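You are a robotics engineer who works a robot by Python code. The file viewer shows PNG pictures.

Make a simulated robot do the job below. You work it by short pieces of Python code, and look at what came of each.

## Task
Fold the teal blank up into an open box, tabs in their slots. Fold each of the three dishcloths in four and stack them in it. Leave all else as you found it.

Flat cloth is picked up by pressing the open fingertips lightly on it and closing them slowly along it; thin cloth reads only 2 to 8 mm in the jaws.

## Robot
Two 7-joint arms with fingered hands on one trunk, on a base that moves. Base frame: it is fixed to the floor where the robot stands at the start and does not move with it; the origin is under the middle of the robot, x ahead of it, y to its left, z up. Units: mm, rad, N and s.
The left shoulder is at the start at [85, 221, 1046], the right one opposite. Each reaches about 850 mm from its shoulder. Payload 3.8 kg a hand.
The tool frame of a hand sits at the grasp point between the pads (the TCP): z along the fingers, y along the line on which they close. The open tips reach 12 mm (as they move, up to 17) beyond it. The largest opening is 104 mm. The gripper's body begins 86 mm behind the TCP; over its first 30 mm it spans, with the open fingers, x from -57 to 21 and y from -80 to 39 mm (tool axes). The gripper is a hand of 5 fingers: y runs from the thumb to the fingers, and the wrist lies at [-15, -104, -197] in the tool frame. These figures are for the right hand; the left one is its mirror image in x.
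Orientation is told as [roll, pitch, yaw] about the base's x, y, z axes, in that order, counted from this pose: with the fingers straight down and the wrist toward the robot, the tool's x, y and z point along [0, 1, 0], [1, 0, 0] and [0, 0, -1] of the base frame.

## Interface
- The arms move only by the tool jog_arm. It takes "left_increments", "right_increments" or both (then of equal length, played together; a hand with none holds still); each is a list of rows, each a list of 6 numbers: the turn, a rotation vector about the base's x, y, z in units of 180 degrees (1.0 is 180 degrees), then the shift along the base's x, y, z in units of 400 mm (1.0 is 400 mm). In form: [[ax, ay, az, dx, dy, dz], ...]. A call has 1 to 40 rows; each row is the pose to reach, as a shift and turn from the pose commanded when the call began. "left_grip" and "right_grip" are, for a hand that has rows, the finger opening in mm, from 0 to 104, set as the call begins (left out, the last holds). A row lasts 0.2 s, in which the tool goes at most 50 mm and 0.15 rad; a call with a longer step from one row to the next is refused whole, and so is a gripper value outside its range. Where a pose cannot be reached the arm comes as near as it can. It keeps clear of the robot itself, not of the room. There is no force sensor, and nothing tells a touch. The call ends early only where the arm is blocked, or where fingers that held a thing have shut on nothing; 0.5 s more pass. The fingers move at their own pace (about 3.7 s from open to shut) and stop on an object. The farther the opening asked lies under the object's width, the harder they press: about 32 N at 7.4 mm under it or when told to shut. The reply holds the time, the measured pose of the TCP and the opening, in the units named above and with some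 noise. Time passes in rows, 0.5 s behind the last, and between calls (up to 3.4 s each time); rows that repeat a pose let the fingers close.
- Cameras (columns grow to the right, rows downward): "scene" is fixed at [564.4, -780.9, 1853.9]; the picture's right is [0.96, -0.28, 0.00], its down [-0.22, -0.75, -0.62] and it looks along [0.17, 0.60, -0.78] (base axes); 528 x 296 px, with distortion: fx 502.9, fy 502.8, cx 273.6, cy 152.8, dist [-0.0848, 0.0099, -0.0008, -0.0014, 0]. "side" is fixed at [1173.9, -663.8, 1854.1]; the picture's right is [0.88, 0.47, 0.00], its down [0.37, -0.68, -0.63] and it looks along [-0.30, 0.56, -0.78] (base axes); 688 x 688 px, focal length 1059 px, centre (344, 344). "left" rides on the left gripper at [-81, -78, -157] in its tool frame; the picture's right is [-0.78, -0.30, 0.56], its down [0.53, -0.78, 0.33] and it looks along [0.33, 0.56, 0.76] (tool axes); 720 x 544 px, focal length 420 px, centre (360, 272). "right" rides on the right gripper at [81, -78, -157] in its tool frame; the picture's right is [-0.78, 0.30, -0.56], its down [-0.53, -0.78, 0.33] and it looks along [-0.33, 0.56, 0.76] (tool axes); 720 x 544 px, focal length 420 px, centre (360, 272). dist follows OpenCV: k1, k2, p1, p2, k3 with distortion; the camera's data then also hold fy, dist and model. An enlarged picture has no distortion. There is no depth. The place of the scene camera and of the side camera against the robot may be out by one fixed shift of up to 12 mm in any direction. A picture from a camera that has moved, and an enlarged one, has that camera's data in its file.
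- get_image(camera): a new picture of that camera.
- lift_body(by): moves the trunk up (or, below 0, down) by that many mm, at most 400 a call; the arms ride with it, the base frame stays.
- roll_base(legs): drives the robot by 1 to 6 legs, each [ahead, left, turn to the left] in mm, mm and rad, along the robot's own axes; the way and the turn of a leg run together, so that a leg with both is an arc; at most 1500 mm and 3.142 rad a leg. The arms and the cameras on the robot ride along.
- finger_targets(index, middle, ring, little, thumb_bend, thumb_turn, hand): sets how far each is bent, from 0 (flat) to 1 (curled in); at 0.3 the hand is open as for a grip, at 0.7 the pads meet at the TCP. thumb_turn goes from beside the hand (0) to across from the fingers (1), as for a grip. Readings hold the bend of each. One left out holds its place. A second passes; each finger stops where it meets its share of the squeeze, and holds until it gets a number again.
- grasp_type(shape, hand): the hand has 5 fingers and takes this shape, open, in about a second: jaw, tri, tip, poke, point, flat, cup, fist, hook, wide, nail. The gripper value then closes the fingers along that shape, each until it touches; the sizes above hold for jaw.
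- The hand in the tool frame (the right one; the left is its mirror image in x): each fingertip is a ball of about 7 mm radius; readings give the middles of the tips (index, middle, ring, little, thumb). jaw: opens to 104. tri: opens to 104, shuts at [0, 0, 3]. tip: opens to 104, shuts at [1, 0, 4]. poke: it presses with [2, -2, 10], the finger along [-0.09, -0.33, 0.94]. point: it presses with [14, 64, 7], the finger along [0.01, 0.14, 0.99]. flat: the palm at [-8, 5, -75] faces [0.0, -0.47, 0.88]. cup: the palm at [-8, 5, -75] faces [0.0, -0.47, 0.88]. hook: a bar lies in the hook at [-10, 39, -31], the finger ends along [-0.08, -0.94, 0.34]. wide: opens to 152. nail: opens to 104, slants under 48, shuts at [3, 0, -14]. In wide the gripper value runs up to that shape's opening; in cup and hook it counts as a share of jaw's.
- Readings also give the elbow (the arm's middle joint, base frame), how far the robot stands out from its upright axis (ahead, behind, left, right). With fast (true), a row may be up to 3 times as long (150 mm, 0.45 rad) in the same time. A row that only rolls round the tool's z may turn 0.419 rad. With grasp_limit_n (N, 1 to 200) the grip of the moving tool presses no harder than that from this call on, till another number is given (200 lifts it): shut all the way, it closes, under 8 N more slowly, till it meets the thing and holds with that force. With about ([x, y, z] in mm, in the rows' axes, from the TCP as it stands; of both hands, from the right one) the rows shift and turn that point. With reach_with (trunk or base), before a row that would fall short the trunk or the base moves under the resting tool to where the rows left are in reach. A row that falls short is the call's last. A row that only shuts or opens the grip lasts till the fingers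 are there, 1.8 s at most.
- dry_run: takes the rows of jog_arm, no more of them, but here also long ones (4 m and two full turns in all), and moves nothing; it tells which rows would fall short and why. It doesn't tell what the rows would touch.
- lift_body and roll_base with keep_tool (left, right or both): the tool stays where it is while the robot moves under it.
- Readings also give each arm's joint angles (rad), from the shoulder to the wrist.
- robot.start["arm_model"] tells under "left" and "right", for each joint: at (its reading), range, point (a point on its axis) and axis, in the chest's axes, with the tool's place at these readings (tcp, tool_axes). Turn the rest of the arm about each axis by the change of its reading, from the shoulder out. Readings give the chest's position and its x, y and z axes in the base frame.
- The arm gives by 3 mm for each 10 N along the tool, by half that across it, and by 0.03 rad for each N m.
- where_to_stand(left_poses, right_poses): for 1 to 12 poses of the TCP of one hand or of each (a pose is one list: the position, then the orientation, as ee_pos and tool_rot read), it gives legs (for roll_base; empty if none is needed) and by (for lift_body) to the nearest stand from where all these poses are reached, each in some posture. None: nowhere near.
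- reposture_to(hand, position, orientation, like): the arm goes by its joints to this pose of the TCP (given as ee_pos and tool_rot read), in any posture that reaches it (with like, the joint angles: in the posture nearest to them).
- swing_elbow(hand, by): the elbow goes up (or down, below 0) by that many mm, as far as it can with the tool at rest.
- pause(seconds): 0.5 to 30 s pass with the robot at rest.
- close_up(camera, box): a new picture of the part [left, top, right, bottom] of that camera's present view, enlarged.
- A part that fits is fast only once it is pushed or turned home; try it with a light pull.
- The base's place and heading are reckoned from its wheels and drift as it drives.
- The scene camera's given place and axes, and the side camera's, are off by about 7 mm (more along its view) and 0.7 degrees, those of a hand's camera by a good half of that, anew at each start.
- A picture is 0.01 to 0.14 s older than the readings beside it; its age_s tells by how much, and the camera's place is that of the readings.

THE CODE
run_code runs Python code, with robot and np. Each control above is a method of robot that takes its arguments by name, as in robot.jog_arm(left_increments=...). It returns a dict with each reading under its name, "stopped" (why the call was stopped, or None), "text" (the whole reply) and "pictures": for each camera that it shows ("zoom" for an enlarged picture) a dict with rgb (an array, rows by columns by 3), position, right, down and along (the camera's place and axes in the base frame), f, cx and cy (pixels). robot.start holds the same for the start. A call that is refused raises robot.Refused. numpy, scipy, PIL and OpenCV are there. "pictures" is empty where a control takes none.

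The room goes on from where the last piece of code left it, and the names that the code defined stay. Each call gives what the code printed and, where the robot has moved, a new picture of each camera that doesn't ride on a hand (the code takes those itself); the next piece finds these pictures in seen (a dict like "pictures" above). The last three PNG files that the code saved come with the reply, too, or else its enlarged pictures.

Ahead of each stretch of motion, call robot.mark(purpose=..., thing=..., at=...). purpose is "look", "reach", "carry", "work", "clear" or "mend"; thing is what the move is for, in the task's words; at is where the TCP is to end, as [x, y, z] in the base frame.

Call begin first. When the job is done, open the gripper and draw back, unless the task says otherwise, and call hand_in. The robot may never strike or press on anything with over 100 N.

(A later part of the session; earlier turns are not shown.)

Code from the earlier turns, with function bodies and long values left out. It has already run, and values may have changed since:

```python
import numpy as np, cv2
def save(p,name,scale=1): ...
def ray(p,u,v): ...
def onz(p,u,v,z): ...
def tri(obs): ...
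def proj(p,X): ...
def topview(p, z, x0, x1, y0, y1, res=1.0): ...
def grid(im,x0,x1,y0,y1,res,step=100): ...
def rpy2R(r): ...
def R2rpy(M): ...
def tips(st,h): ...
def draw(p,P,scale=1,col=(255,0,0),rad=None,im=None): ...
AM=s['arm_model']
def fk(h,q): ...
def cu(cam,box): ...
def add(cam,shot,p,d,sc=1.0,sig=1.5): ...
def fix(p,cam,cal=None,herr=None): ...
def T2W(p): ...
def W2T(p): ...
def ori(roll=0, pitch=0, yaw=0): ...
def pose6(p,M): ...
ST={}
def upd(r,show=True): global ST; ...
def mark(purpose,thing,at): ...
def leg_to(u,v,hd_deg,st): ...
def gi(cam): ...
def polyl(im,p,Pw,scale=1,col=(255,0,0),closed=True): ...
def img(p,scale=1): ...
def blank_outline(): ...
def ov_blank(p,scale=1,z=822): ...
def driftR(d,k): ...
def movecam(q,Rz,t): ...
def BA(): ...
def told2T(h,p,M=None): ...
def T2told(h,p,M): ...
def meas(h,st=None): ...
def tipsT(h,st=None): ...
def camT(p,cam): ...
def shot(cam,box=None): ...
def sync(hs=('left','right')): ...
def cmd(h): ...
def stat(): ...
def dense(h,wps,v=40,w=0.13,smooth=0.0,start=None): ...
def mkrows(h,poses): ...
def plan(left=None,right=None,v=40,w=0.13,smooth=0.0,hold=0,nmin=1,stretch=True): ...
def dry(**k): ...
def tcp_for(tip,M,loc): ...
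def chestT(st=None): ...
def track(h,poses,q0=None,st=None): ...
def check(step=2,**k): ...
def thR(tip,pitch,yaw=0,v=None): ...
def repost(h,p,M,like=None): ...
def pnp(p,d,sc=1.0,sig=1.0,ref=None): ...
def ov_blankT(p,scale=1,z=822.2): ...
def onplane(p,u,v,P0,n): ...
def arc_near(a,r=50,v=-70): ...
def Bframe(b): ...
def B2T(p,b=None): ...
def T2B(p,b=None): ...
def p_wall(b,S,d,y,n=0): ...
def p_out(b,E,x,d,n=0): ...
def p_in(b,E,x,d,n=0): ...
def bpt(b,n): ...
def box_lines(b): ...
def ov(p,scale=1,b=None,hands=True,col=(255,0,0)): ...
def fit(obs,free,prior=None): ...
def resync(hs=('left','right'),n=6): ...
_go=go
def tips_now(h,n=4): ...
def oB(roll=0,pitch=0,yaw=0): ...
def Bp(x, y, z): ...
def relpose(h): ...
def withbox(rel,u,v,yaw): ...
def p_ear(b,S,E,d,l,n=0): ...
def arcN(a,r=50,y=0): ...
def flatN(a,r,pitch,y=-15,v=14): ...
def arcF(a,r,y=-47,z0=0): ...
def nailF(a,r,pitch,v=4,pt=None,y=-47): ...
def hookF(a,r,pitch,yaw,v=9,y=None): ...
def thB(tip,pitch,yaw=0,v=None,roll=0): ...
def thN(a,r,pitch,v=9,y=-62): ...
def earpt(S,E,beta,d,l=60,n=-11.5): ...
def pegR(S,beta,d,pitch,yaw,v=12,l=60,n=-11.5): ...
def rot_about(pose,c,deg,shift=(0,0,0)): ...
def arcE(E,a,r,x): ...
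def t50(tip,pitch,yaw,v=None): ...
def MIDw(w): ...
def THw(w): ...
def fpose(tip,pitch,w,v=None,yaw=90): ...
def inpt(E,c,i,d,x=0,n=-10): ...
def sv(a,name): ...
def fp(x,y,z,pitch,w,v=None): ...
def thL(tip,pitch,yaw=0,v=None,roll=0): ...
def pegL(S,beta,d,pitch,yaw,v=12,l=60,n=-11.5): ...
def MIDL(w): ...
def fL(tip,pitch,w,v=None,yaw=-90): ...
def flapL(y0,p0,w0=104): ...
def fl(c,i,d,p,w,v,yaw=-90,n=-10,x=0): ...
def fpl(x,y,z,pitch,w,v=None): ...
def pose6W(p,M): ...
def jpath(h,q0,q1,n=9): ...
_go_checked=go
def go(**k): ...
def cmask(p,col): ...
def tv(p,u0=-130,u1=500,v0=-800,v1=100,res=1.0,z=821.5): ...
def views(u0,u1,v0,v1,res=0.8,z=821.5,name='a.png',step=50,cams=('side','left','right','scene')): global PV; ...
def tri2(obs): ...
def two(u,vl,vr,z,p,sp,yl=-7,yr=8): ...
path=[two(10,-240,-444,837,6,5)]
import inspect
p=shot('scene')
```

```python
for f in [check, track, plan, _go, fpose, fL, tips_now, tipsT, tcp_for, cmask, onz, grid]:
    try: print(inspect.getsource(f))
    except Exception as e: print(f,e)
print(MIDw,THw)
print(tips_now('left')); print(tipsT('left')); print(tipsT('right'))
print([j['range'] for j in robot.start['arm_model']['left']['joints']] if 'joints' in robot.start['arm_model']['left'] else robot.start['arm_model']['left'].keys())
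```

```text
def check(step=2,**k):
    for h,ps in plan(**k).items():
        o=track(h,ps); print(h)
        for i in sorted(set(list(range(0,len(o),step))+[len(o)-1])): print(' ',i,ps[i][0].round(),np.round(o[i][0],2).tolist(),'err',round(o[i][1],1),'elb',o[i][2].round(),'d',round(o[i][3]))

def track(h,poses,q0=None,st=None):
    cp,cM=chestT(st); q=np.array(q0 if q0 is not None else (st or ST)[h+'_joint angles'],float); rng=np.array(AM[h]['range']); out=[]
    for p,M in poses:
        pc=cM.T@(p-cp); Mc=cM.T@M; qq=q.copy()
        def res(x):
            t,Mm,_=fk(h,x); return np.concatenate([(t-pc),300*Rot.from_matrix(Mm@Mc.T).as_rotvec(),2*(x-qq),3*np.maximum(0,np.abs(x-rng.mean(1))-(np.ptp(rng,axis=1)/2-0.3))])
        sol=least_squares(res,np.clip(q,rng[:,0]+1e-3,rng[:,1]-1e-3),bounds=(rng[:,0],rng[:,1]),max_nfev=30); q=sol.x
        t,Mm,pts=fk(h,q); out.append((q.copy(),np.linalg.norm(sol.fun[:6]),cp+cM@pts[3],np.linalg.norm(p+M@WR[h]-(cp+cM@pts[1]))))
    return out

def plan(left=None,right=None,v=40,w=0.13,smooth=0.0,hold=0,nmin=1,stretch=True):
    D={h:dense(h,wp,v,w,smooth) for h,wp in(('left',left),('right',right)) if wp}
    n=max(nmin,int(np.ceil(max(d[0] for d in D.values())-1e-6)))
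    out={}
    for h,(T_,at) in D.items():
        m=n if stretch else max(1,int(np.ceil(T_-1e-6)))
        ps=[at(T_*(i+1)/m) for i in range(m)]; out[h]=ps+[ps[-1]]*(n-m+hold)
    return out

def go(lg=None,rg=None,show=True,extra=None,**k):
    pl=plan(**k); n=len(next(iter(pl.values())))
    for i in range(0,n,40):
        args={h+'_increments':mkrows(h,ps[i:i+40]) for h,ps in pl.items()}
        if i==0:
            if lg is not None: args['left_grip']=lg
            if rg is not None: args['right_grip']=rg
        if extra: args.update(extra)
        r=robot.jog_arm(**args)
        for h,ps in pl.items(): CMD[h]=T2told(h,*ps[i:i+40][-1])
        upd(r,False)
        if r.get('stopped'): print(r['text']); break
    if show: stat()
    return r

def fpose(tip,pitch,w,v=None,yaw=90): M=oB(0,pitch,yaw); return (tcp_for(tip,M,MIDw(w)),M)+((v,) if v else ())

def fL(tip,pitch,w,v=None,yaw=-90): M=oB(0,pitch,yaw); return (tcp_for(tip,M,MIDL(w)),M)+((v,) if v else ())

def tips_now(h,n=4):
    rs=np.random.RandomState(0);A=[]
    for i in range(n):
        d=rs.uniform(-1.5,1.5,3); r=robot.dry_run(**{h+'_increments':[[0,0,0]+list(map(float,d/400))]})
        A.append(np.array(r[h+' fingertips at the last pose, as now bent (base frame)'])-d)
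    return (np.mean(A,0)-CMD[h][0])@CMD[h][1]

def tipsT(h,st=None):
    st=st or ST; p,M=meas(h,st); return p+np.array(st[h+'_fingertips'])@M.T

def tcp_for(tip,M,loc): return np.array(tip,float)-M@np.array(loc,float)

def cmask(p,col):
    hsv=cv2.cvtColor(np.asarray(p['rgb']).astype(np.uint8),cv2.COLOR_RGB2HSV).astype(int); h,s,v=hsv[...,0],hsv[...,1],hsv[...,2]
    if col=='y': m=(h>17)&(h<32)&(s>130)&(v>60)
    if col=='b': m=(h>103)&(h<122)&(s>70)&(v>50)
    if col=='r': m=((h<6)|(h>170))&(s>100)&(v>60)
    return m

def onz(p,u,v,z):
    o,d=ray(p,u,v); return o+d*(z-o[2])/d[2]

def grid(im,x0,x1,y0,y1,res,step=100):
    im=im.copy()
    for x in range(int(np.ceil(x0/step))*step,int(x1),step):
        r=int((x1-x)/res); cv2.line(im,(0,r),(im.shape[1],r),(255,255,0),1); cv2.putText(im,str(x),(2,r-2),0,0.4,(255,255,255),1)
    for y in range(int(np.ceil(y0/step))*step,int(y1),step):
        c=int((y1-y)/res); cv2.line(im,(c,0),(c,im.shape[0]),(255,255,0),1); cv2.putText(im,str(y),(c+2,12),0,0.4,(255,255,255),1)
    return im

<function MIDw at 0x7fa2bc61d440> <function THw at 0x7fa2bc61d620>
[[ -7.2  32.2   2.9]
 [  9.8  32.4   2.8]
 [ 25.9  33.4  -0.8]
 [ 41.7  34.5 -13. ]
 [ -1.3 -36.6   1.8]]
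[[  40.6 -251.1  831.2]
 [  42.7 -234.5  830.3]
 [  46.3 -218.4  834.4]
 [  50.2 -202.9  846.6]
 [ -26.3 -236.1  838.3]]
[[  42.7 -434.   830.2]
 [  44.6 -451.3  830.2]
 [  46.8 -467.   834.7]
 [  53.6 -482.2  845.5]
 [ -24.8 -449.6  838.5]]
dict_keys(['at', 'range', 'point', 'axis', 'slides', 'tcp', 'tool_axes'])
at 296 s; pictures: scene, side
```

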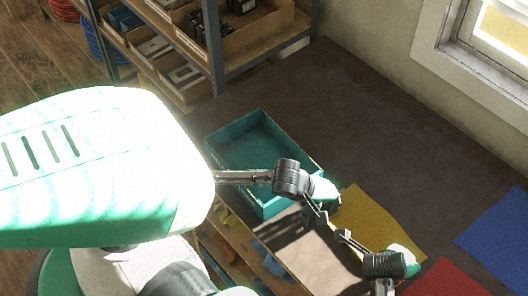

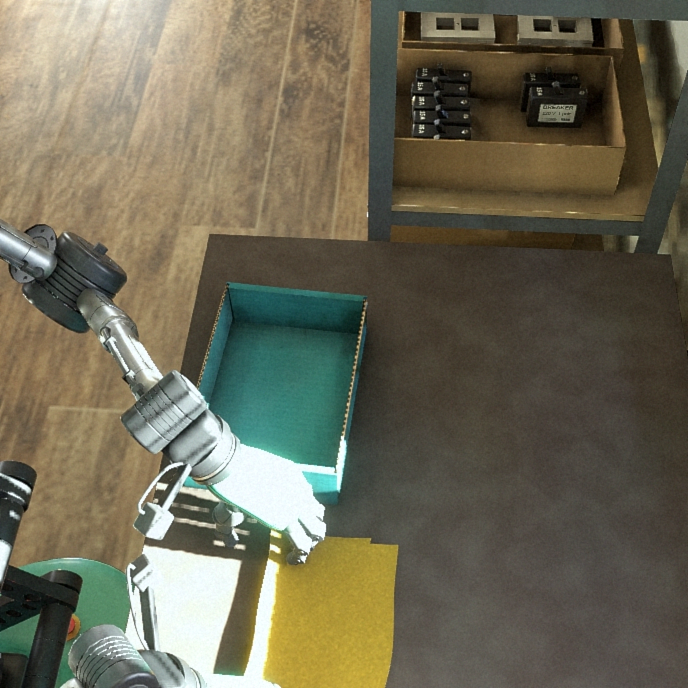

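```python
for w in (0,10,20,30,40,54,60,70,80,90,104): print(w,np.round(MIDw(w),1),np.round(THw(w),1))
print(np.round(AM['left']['range'],2).tolist()); print(np.round(AM['right']['range'],2).tolist())
check(step=3,left=[([12,-245,870],ori(0,4,-7)),([100,-285,865],ori(0,0,-2)),([100,-285,835],ori(0,0,-2)),([90,-290,880],ori(0,0,-20)),([72,-345,880],ori(0,0,-94)),([72,-345,835],ori(0,0,-94)),([72,-345,980],ori(0,0,-94)),([50,-250,1040],ori(0,0,-94)),([5,-130,1040],ori(0,0,-94)),([5,-120,950],ori(0,0,-94)),([8,-30,850],ori(0,-22,-94))],
 right=[([12,-448,870],ori(0,4,8)),([35,-520,900],ori(0,0,-20)),([35,-520,835],ori(0,0,-20))])
```

```text
0 [-11.2   7.    4.1] [ 0.2 -7.3  2.8]
10 [-11.2  12.    4.1] [  0.2 -12.3   2.8]
20 [-11.2  17.    4.1] [  0.2 -17.3   2.8]
30 [-11.2  22.    4.1] [  0.2 -22.3   2.8]
40 [-11.2  27.    4.1] [  0.2 -27.3   2.8]
54 [-11.2  34.    4.1] [  0.2 -34.3   2.8]
60 [-11.2  37.    4.1] [  0.2 -37.3   2.8]
70 [-11.2  42.    4.1] [  0.2 -42.3   2.8]
80 [-11.2  47.    4.1] [  0.2 -47.3   2.8]
90 [-11.2  52.    4.1] [  0.2 -52.3   2.8]
104 [-11.2  59.    4.1] [  0.2 -59.3   2.8]
[[-1.15, 2.97], [-0.4, 2.57], [-2.57, 2.57], [0.03, 2.51], [-2.86, 2.86], [-2.01, 2.01], [-3.0, 3.0]]
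[[-1.15, 2.97], [-0.4, 2.57], [-2.57, 2.57], [0.03, 2.51], [-2.86, 2.86], [-2.01, 2.01], [-3.0, 3.0]]
left
  0 [  18. -248.  870.] [0.69, 0.24, -0.87, 1.94, 0.2, -1.69, 0.82] err 0.0 elb [-229.   33.  938.] d 401
  3 [ 100. -285.  836.] [0.8, 0.08, -0.91, 1.53, 0.1, -1.47, 0.87] err 0.0 elb [-202.  -15.  956.] d 489
  6 [  89. -293.  880.] [0.86, 0.16, -0.87, 1.64, 0.37, -1.42, 0.51] err 0.0 elb [-190.    9.  968.] d 467
  9 [  84. -309.  880.] [0.9, 0.18, -0.86, 1.57, 0.65, -1.3, 0.12] err 0.0 elb [-182.   15.  978.] d 481
  12 [  78. -326.  880.] [0.97, 0.14, -0.86, 1.42, 0.93, -1.29, -0.33] err 0.0 elb [-169.    4.  992.] d 509
  15 [  73. -342.  880.] [1.05, 0.04, -0.85, 1.2, 1.16, -1.37, -0.79] err 0.0 elb [-154.  -25. 1013.] d 546
  18 [  72. -345.  891.] [1.08, 0.02, -0.85, 1.17, 1.19, -1.41, -0.84] err 0.0 elb [-149.  -30. 1021.] d 551
  21 [  66. -320.  996.] [1.21, 0.07, -0.76, 1.3, 1.26, -1.59, -0.7] err 0.0 elb [-132.  -14. 1055.] d 530
  24 [  38. -217. 1040.] [1.16, 0.33, -0.64, 1.6, 1.43, -1.74, -0.64] err 0.0 elb [-146.   63. 1050.] d 476
  27 [   5. -127. 1014.] [1.01, 0.62, -0.56, 1.81, 1.58, -1.72, -0.71] err 0.0 elb [-196.  143. 1035.] d 431
  30 [  6. -83. 909.] [0.68, 0.74, -0.46, 1.75, 1.64, -1.53, -1.05] err 0.0 elb [-261.  173.  995.] d 445
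  32 [  8. -30. 850.] [0.51, 0.74, -0.32, 1.49, 1.82, -1.54, -1.42] err 0.0 elb [-292.  175.  977.] d 496
right
  0 [  10. -445.  845.] [0.42, 0.95, -0.53, 2.15, 0.65, -1.33, 0.66] err 0.0 elb [-317. -686. 1003.] d 348
  3 [  12. -448.  867.] [0.43, 0.97, -0.5, 2.19, 0.68, -1.35, 0.67] err 0.0 elb [-316. -691. 1011.] d 338
  6 [  15. -457.  874.] [0.43, 0.98, -0.48, 2.2, 0.67, -1.37, 0.72] err 0.0 elb [-318. -693. 1013.] d 336
  9 [  18. -468.  878.] [0.42, 0.99, -0.46, 2.2, 0.64, -1.39, 0.78] err 0.0 elb [-319. -695. 1015.] d 335
  12 [  22. -479.  883.] [0.42, 0.99, -0.44, 2.2, 0.62, -1.42, 0.83] err 0.0 elb [-320. -696. 1016.] d 335
  15 [  25. -490.  887.] [0.41, 1.0, -0.42, 2.2, 0.59, -1.44, 0.89] err 0.0 elb [-321. -696. 1017.] d 335
  18 [  29. -500.  892.] [0.41, 1.0, -0.41, 2.2, 0.57, -1.47, 0.94] err 0.0 elb [-321. -697. 1018.] d 336
  21 [  32. -511.  896.] [0.42, 1.0, -0.4, 2.19, 0.55, -1.51, 0.99] err 0.0 elb [-320. -697. 1018.] d 338
  24 [  35. -520.  896.] [0.41, 0.99, -0.39, 2.18, 0.52, -1.52, 1.03] err 0.0 elb [-320. -696. 1017.] d 341
  27 [  35. -520.  873.] [0.37, 0.99, -0.41, 2.16, 0.48, -1.47, 1.04] err 0.0 elb [-326. -695. 1013.] d 347
  30 [  35. -520.  850.] [0.34, 0.98, -0.44, 2.13, 0.43, -1.42, 1.06] err 0.0 elb [-331. -693. 1007.] d 354
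  32 [  35. -520.  835.] [0.32, 0.97, -0.45, 2.11, 0.41, -1.38, 1.07] err 0.0 elb [-334. -691. 1004.] d 360
at 296 s; pictures: none, as the robot has not moved
```

```python
mark('mend','yellow dishcloth',[99,-292,831.5])
go(left=[([12,-244,866],ori(0,5,-7),16),([85,-285,872],ori(0,0,-2),30),([98,-292,848],ori(0,0,-1),14)],
   right=[([11,-447,868],ori(0,5,8),16),([25,-515,900],ori(0,0,-18),30)],smooth=0.6,lg=80)
views(-40,260,-520,-170,0.6,z=823)
sv(ov(PV['left'],1.3),'b.png'); print(tipsT('left').round(1))
```

```text
left T [  96.2 -292.7  849.1] [ 0.  -0.1 -1.1] lag [-1.8 -0.7  1.1] [-0.  -0.1 -0.1] w 78.5 wide [0.39, 0.39, 0.39, 0.43, 0.4, 0.99] q [0.86, 0.09, -0.97, 1.54, 0.13, -1.51, 0.94] elb [-188.  -20.  966.]
right T [  24.5 -515.1  900.1] [  0.2   0.2 -18.1] lag [-0.5 -0.1  0.1] [ 0.3  0.1 -0.1] w 54.0 wide [0.5, 0.49, 0.49, 0.49, 0.49, 1.0] q [0.4, 1.02, -0.37, 2.22, 0.56, -1.52, 1.02] elb [-321. -707. 1023.]
t 297.8 base T [-438.6 -242. ] 0.4 chest [-435.8 -244.  1175.6] bow 6.7 [-247.0, 210.0]
[[ 143.1 -299.3  845.4]
 [ 143.9 -283.3  845.1]
 [ 144.7 -267.2  849.4]
 [ 141.7 -251.3  861.7]
 [  48.6 -291.3  845.4]]
at 298 s; pictures: scene, side, a.png, b.png
```

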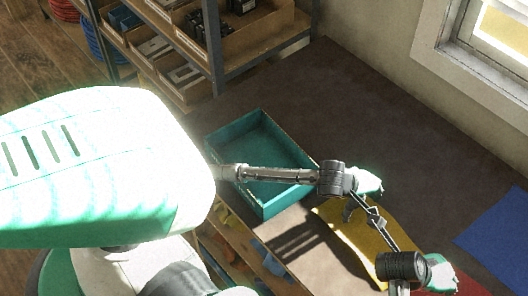

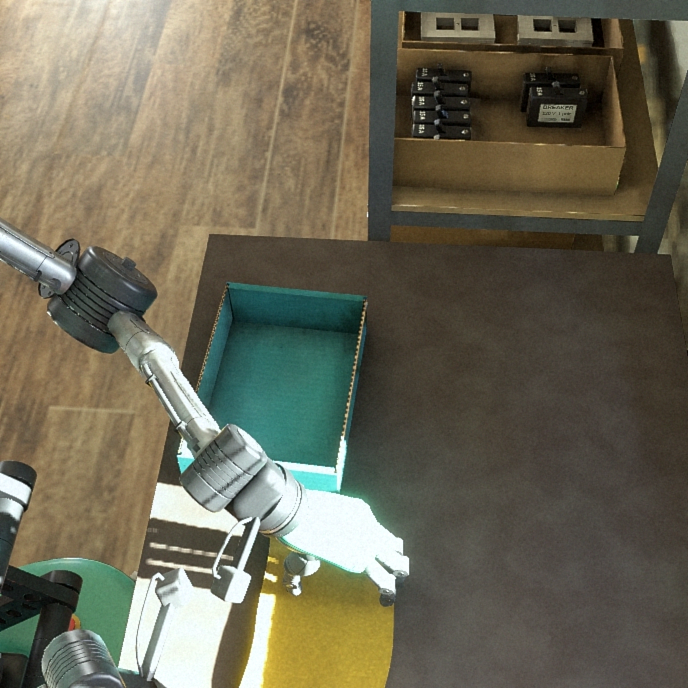

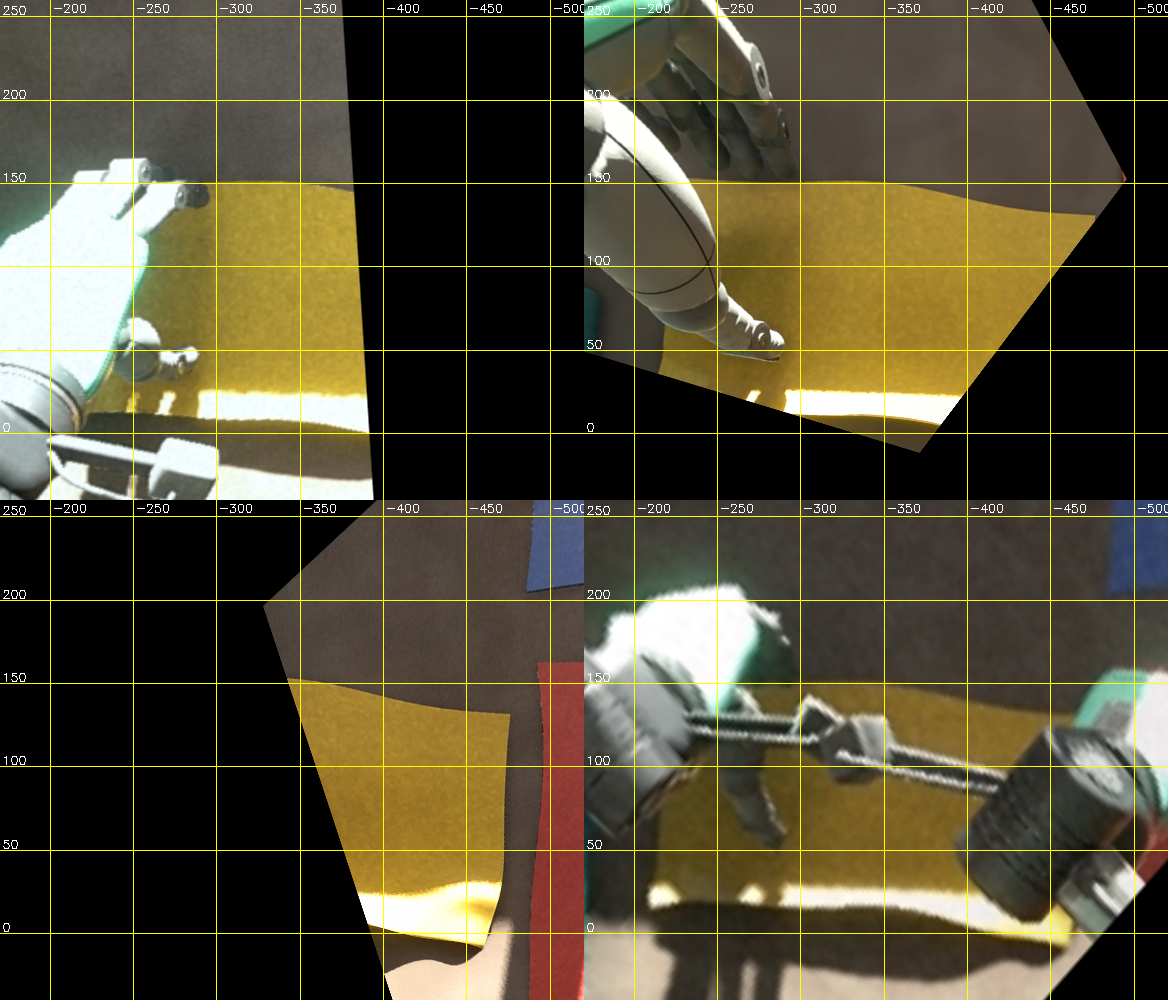

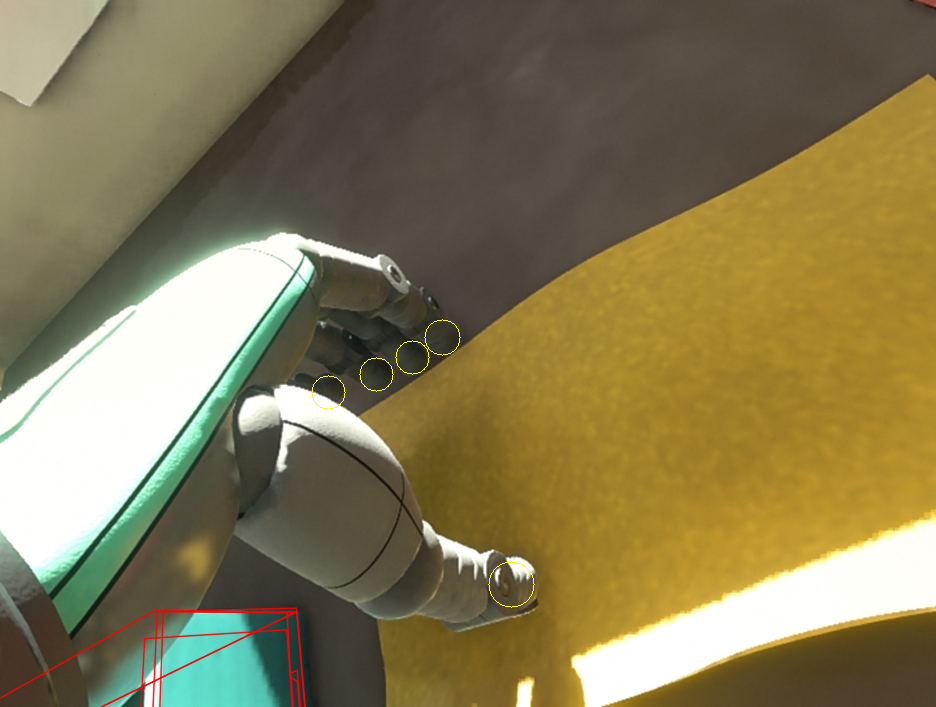

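```python
M0=ori(0,0,-1)
go(left=[([99,-292,839],M0,8),([99,-292,831.5],M0,4)],show=False)
go(left=[([99,-292,831.5],M0)],lg=56,nmin=5)
views(-40,260,-520,-170,0.6,z=823)
sv(ov(PV['left'],1.3),'b.png'); print(tipsT('left').round(1))
```

```text
STOPPED: stopped in row 4 (left hand): the held thing left the tool; the commanded pose is now the measured one
time_s: 300.2
left_ee_pos: [929.5, -248.7, 832.6]
left_tool_rot: [-0.001, -0.004, 0.408]
left_width: 41.8
left_shape: wide
left_bend: [0.52, 0.52, 0.51, 0.52, 0.55, 1.0]
left_fingertips: [[-6.2, 30.2, 3.6], [11.0, 30.3, 4.6], [27.0, 31.7, 0.1], [41.7, 32.6, -12.2], [-0.1, -30.3, 2.8]]
left_joint angles: [0.836, 0.086, -0.977, 1.518, 0.119, -1.473, 0.946]
left_elbow: [548.9, -112.9, 961.9]
right_ee_pos: [959.6, -477.2, 902.4]
right_tool_rot: [0.002, 0.003, 0.113]
right_width: 54.0
right_shape: wide
right_bend: [0.5, 0.49, 0.49, 0.49, 0.49, 1.0]
right_fingertips: [[5.8, 34.6, 4.2], [-11.6, 34.1, 4.2], [-27.5, 33.7, -0.3], [-43.5, 37.3, -11.5], [-0.4, -34.9, 2.8]]
right_joint angles: [0.398, 1.018, -0.37, 2.217, 0.555, -1.52, 1.018]
right_elbow: [717.0, -790.9, 1023.1]
left joints allow a turn about the tool's z of: [2.094, -1.047]
trunk travel left (down, up): [-247.0, 209.0]
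robot x, y, heading: [416.9, -417.0, 0.435]
stands out: [600.0, 360.0, 300.0, 540.0]
chest position: [420.2, -417.9, 1175.2]
chest axes: [[0.9006, 0.4191, -0.1153], [-0.4219, 0.9067, 0.0], [0.1046, 0.0486, 0.9933]]
stopped in row 4 (left hand): the held thing left the tool; the commanded pose is now the measured one
left T [  96.7 -293.1  833.2] [-0.1 -0.2 -1.1] lag [-2.3 -1.1  1.7] [-0.1 -0.2 -0.1] w 41.8 wide [0.52, 0.52, 0.51, 0.52, 0.55, 1.0] q [0.84, 0.09, -0.98, 1.52, 0.12, -1.47, 0.95] elb [-192.  -20.  962.]
right T [  24.3 -515.3  899.9] [  0.1   0.2 -18. ] lag [-0.7 -0.3 -0.1] [ 0.2  0.1 -0. ] w 54.0 wide [0.5, 0.49, 0.49, 0.49, 0.49, 1.0] q [0.4, 1.02, -0.37, 2.22, 0.56, -1.52, 1.02] elb [-321. -707. 1023.]
t 300.2 base T [-438.6 -242. ] 0.4 chest [-436.  -244.2 1175.2] bow 6.6 [-247.0, 209.0]
!! time_s: 300.2
left_ee_pos: [929.5, -248.7, 832.6]
left_tool_rot: [-0.001, -0.004, 0.408]
left_width: 41.8
left_shape: wide
left_bend: [0.52, 0.52, 0.51, 0.52, 0.55, 1.0]
left_fingertips: [[-6.2, 30.2, 3.6], [11.0, 30.3, 4.6], [27.0, 31.7, 0.1], [41.7, 32.6, -12.2], [-0.1, -30.3, 2.8]]
left_joint angles: [0.836, 0.086, -0.977, 1.518, 0.119, -1.473, 0.946]
left_elbow: [548.9, -112.9, 961.9]
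right_ee
Traceback (most recent call last):
  File "code141", line 3, in <module>
    go(left=[([99,-292,831.5],M0)],lg=56,nmin=5)
    ~~^^^^^^^^^^^^^^^^^^^^^^^^^^^^^^^^^^^^^^^^^^
  File "code122", line 6, in go
    sync(); raise Exception('call stopped: '+str(r['stopped']))
            ^^^^^^^^^^^^^^^^^^^^^^^^^^^^^^^^^^^^^^^^^^^^^^^^^^^
Exception: call stopped: stopped in row 4 (left hand): the held thing left the tool; the commanded pose is now the measured one
at 300 s; pictures: scene, side
```

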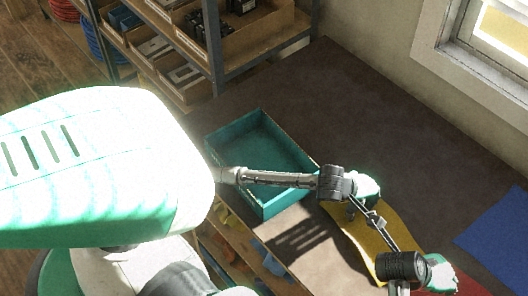

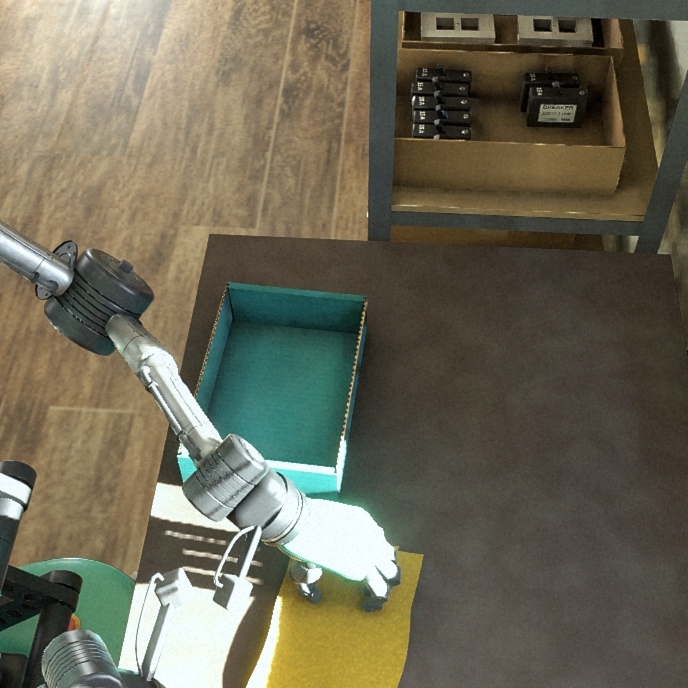

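```python
views(-40,260,-520,-170,0.6,z=823)
sv(ov(PV['left'],1.3),'b.png'); print(tipsT('left').round(1)); stat()
```

```text
[[ 126.8 -299.9  829.7]
 [ 127.2 -282.7  828.7]
 [ 128.9 -266.7  833.2]
 [ 130.  -252.   845.5]
 [  66.4 -292.6  830.3]]
left T [  96.7 -293.1  833.2] [-0.1 -0.2 -1.1] lag [0. 0. 0.] [0. 0. 0.] w 41.8 wide [0.52, 0.52, 0.51, 0.52, 0.55, 1.0] q [0.84, 0.09, -0.98, 1.52, 0.12, -1.47, 0.95] elb [-192.  -20.  962.]
right T [  24.3 -515.3  899.9] [  0.1   0.2 -18. ] lag [0. 0. 0.] [0. 0. 0.] w 54.0 wide [0.5, 0.49, 0.49, 0.49, 0.49, 1.0] q [0.4, 1.02, -0.37, 2.22, 0.56, -1.52, 1.02] elb [-321. -707. 1023.]
t 300.2 base T [-438.6 -242. ] 0.4 chest [-436.  -244.2 1175.2] bow 6.6 [-247.0, 209.0]
at 301 s; pictures: a.png, b.png
```

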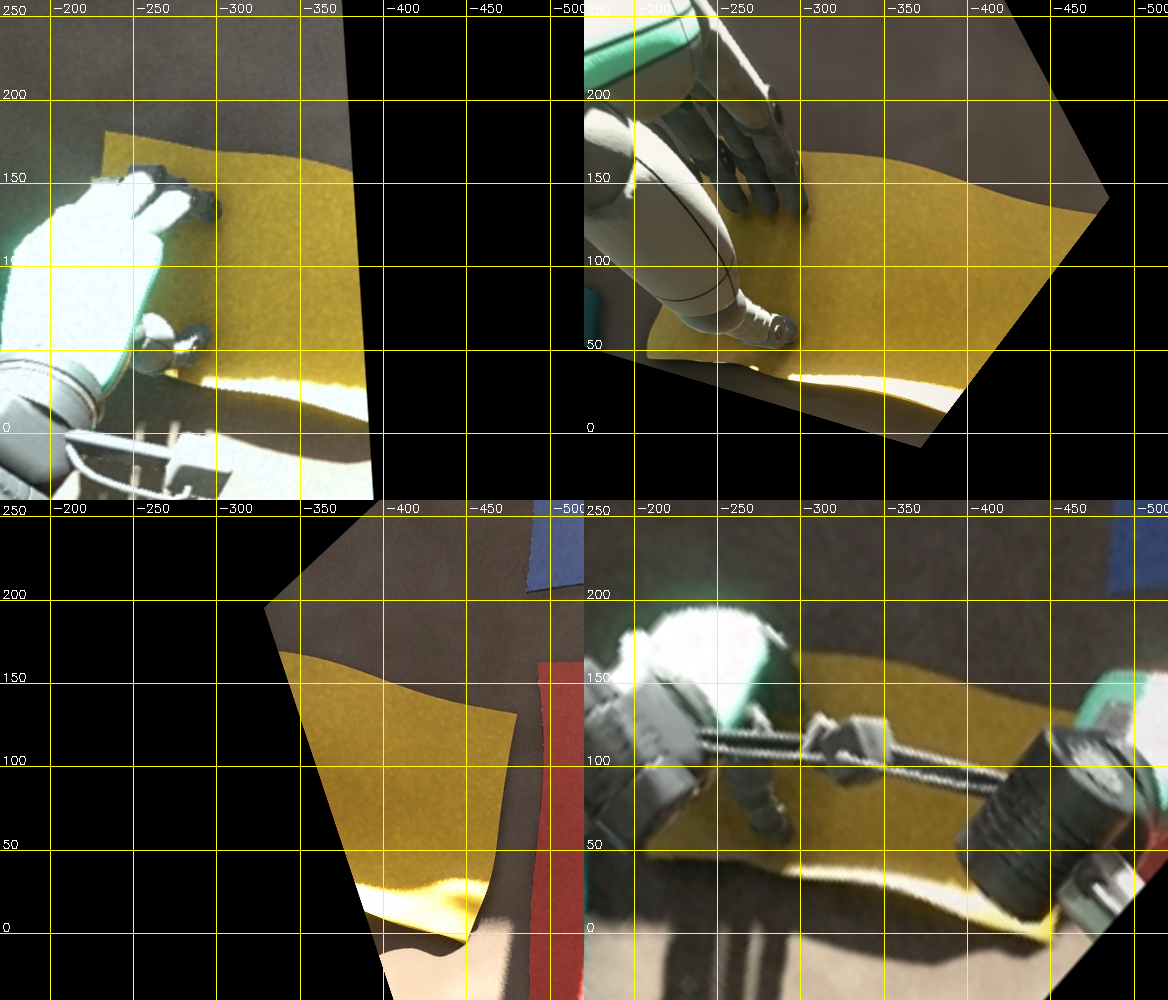

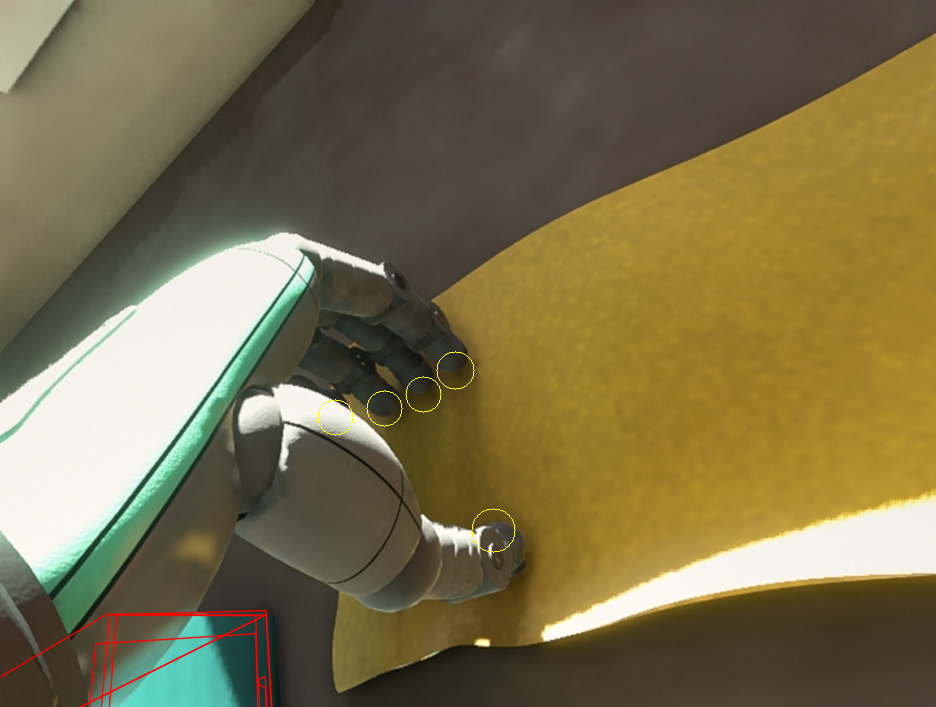

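```python
r=robot.get_image(camera='scene'); print([k for k in r.keys()])
r2=robot.dry_run(left_increments=[[0,0,0,0,0,0.001]]); print(r2.keys())
```

```text
['stopped', 'text', 'taken', 'pictures']
dict_keys(['stopped', 'text', 'every row is in reach', 'left fingertips at the last pose, as now bent (base frame)', 'pictures'])
at 301 s; pictures: scene, side
```

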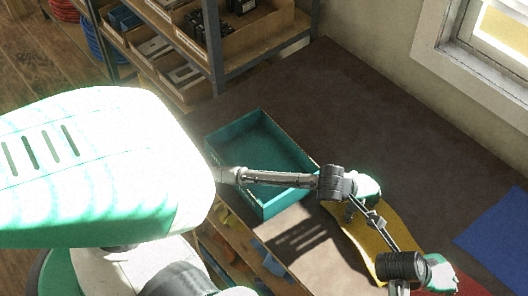

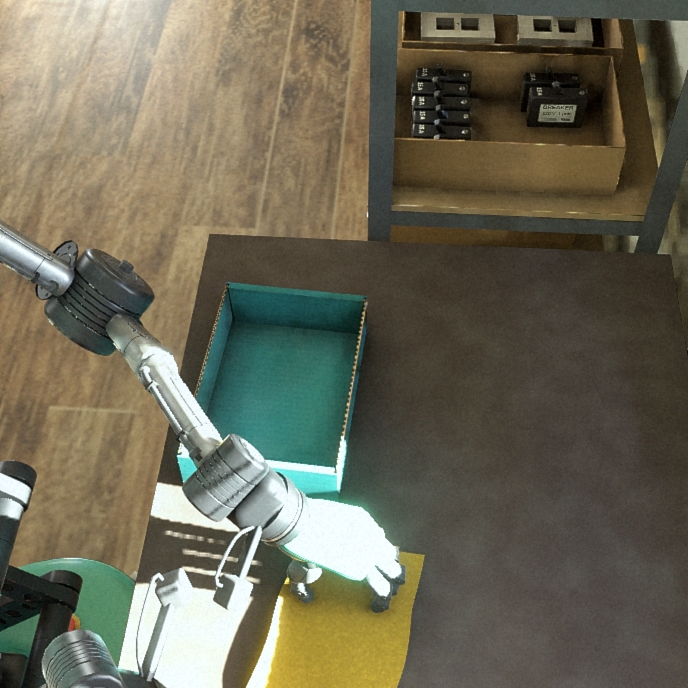

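```python
A=[]
for i in range(6):
    p=gi('left'); A.append(np.r_[p['position'],p['along']])
print(np.round(A,4))
print(tips_now('left').round(1))
sv(img(shot('left',[220,230,440,460]),1.2),'a.png')
sv(img(shot('side',[270,540,430,640]),1.5),'b.png')
```

```text
[[ 889.9 -353.5  989.5    0.4    0.5   -0.8]
 [ 889.9 -353.5  989.5    0.4    0.5   -0.8]
 [ 889.9 -353.5  989.5    0.4    0.5   -0.8]
 [ 889.9 -353.5  989.5    0.4    0.5   -0.8]
 [ 889.9 -353.5  989.5    0.4    0.5   -0.8]
 [ 889.9 -353.5  989.5    0.4    0.5   -0.8]]
[[ -5.7  37.3   4.1]
 [ 11.4  38.2   4. ]
 [ 27.1  35.2   0. ]
 [ 42.2  37.4 -12. ]
 [  0.  -36.4   2.8]]
at 301 s; pictures: scene, side, a.png, b.png
```

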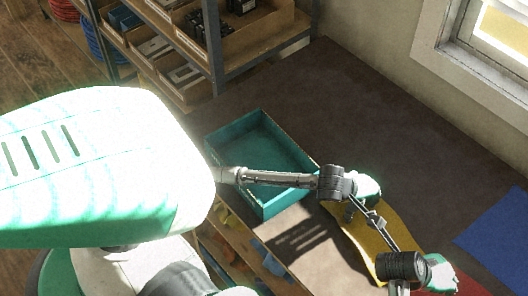

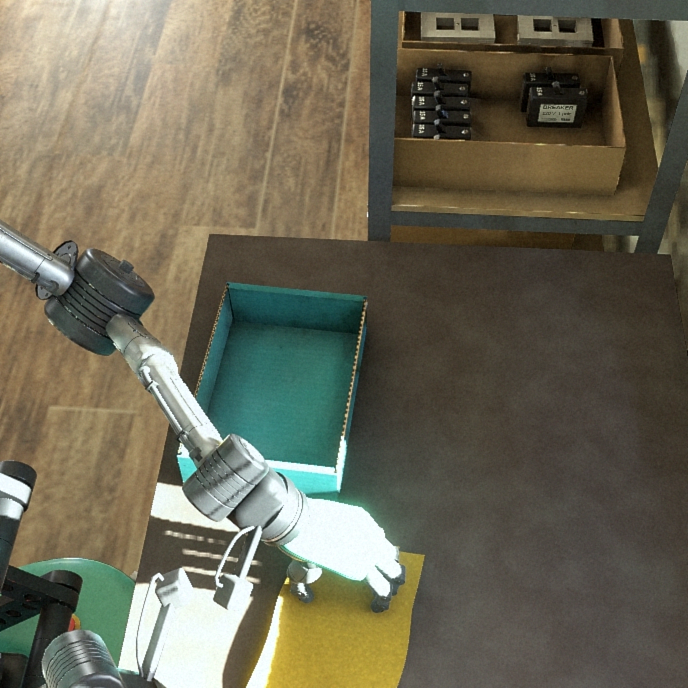

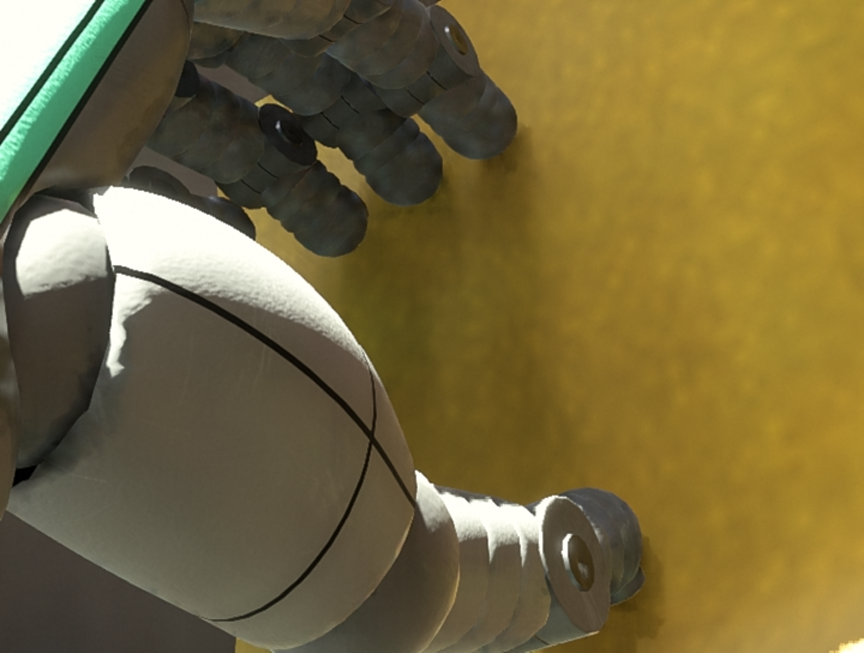

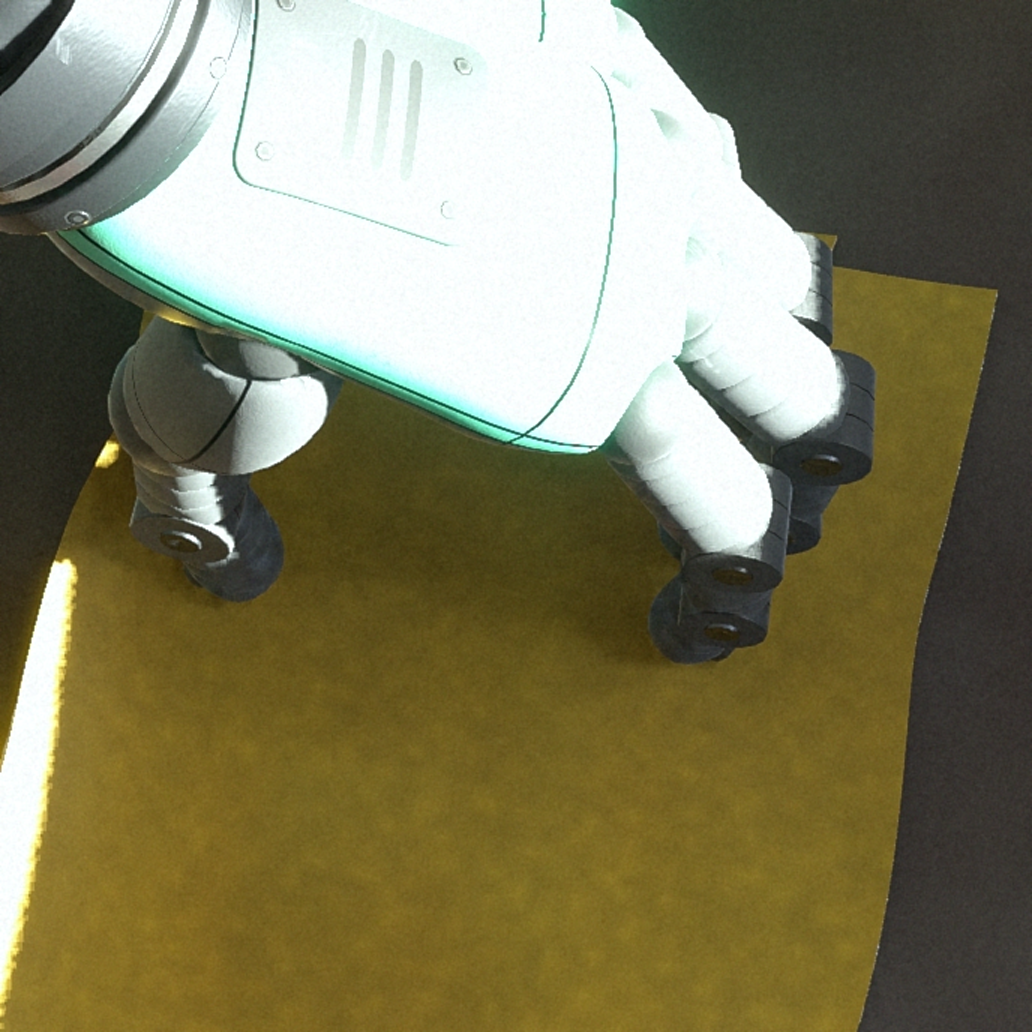

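```python
M0=ori(0,2,-6)
mark('mend','yellow dishcloth',[117,-291,828.5])
go(left=[([99,-293,845],ori(0,1,-2),8)],show=False)
go(left=[([118,-291,843],M0,7),([118,-291,836],M0,5),([118,-291,828.5],M0,4)],lg=80,smooth=0.3)
print(tipsT('left').round(1), ST['left_fingertips'])
views(-10,260,-520,-170,0.6,z=823)
sv(img(shot('side',[270,530,450,650]),1.0),'b.png')
```

```text
left T [ 119.  -291.2  833.3] [ 0.   1.4 -6.1] lag [ 1.  -0.2  4.8] [-0.1 -0.6 -0.1] w 80.8 wide [0.4, 0.4, 0.4, 0.4, 0.38, 0.99] q [0.88, 0.07, -0.94, 1.42, 0.21, -1.4, 0.82] elb [-182.  -24.  972.]
right T [  23.9 -515.2  900.2] [  0.1   0.1 -18. ] lag [-0.4  0.1  0.3] [-0.  -0.1 -0. ] w 54.0 wide [0.5, 0.49, 0.49, 0.49, 0.49, 1.0] q [0.4, 1.02, -0.37, 2.22, 0.56, -1.52, 1.02] elb [-321. -707. 1023.]
t 303.3 base T [-438.6 -242. ] 0.4 chest [-436.5 -244.1 1175.3] bow 6.6 [-247.0, 209.0]
[[ 164.9 -302.3  828. ]
 [ 166.4 -285.3  830. ]
 [ 168.4 -269.1  831.3]
 [ 170.4 -254.9  846.3]
 [  71.1 -285.   832. ]] [[-6.2, 47.0, 4.1], [10.9, 46.6, 2.1], [27.2, 46.8, 0.8], [41.6, 46.9, -14.2], [1.1, -48.2, 2.5]]
at 303 s; pictures: scene, side, a.png, b.png
```

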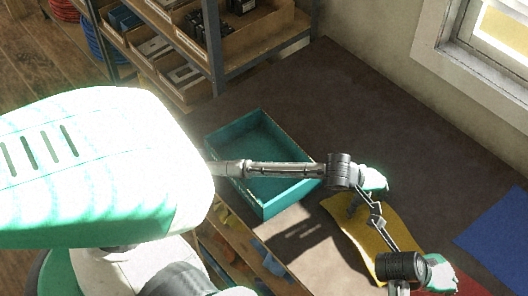

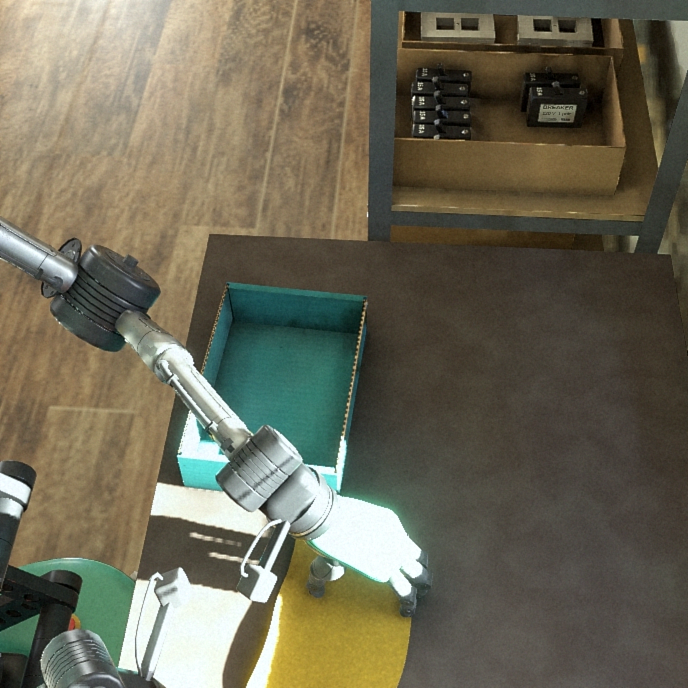

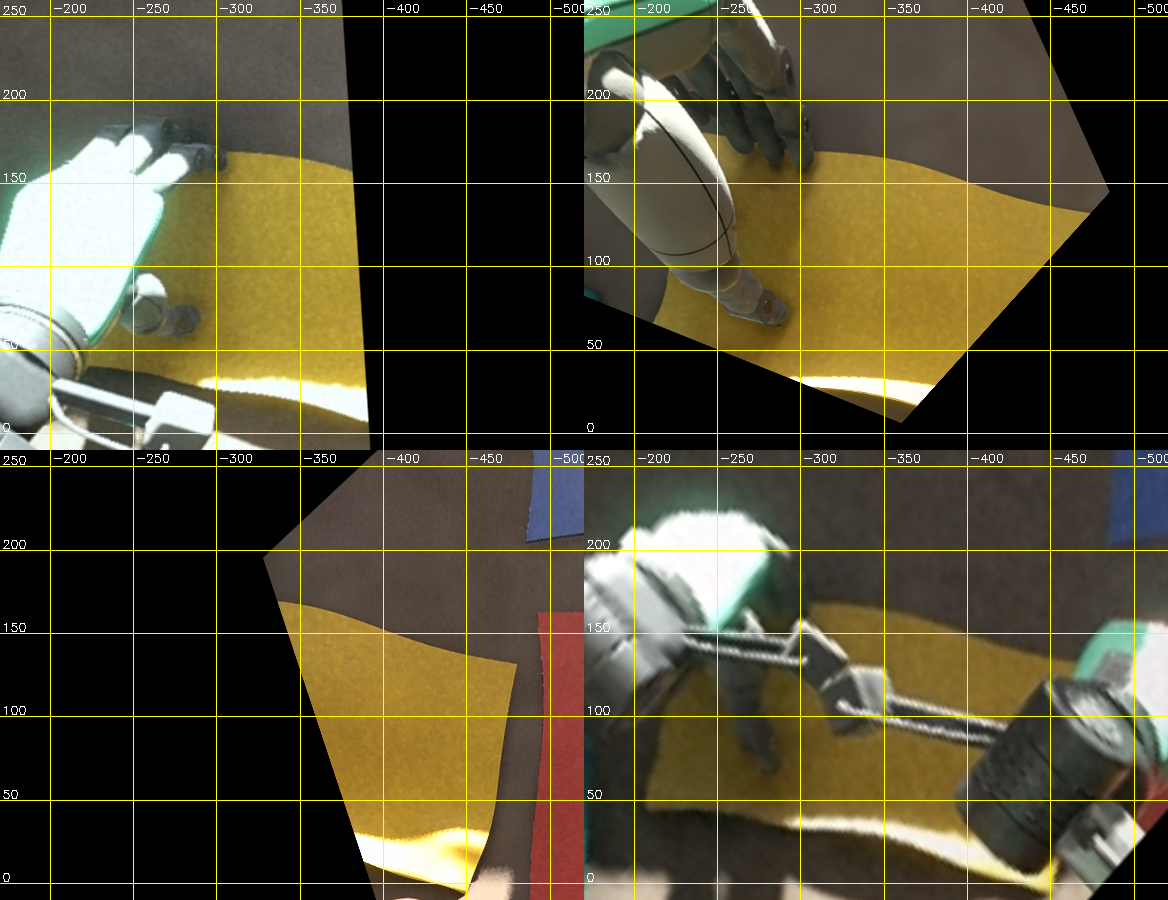

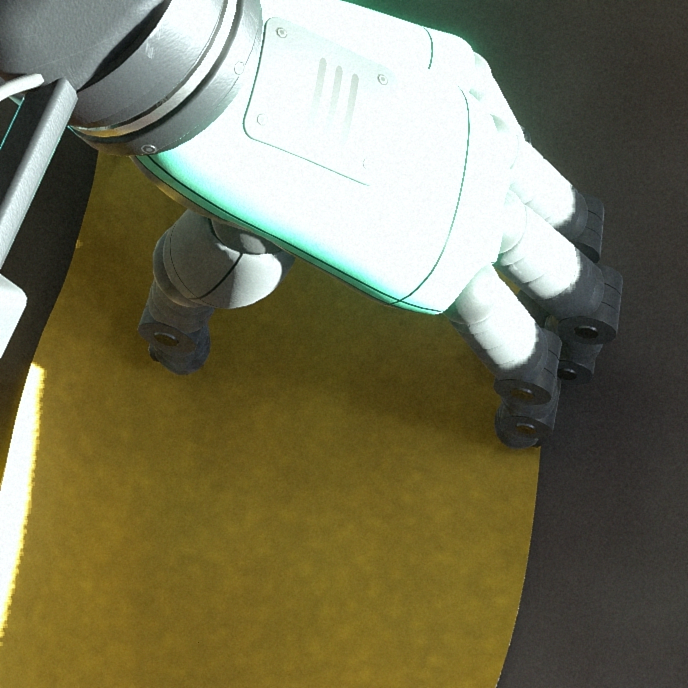

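```python
go(left=[([118,-291,828.5],ori(0,1.1,-6))])
r=robot.finger_targets(index=0.565,middle=0.565,ring=0.565,little=0.565,hand='left'); upd(r)
print(tipsT('left').round(1), ST['left_fingertips'])
views(-10,260,-520,-170,0.6,z=823)
sv(img(shot('side',[250,520,450,670]),1.0),'b.png'); sv(ov(PV['left'],1.3),'c.png')
```

```text
left T [ 118.7 -291.3  832.8] [-0.   0.7 -6.1] lag [ 0.7 -0.3  4.3] [-0.  -0.4 -0.1] w 81.0 wide [0.39, 0.4, 0.4, 0.4, 0.38, 0.99] q [0.88, 0.08, -0.95, 1.43, 0.19, -1.39, 0.82] elb [-183.  -22.  971.]
right T [  23.9 -515.2  899.9] [  0.1   0.2 -18. ] lag [-0.4  0.1  0. ] [0. 0. 0.] w 54.0 wide [0.5, 0.49, 0.49, 0.49, 0.49, 1.0] q [0.4, 1.02, -0.37, 2.22, 0.56, -1.52, 1.02] elb [-321. -707. 1023.]
t 303.7 base T [-438.6 -242. ] 0.4 chest [-436.4 -244.1 1175.2] bow 6.6 [-247.0, 209.0]
left T [ 120.1 -291.4  832.6] [-0.2  0.6 -6.1] lag [ 2.1 -0.4  4.1] [-0.3 -0.5 -0.1] w 60.2 fingers [0.55, 0.56, 0.56, 0.5, 0.39, 0.99] q [0.88, 0.08, -0.94, 1.43, 0.2, -1.39, 0.82] elb [-183.  -22.  971.]
right T [  24.2 -515.3  899.9] [  0.1   0.2 -18. ] lag [-0.1 -0.   0. ] [0. 0. 0.] w 54.0 wide [0.5, 0.49, 0.49, 0.49, 0.49, 1.0] q [0.4, 1.02, -0.37, 2.22, 0.56, -1.52, 1.02] elb [-321. -707. 1023.]
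t 305.0 base T [-438.6 -242. ] 0.4 chest [-436.1 -244.3 1175.1] bow 6.6 [-247.0, 209.0]
[[ 145.9 -300.4  827.9]
 [ 146.5 -283.5  828.4]
 [ 147.7 -266.7  832.5]
 [ 159.2 -251.2  842.8]
 [  72.3 -285.2  830.6]] [[-6.2, 26.6, 4.5], [10.6, 25.4, 3.9], [27.5, 24.8, -0.3], [44.1, 34.5, -10.7], [1.1, -48.2, 2.5]]
at 305 s; pictures: scene, side, a.png, b.png, c.png
```

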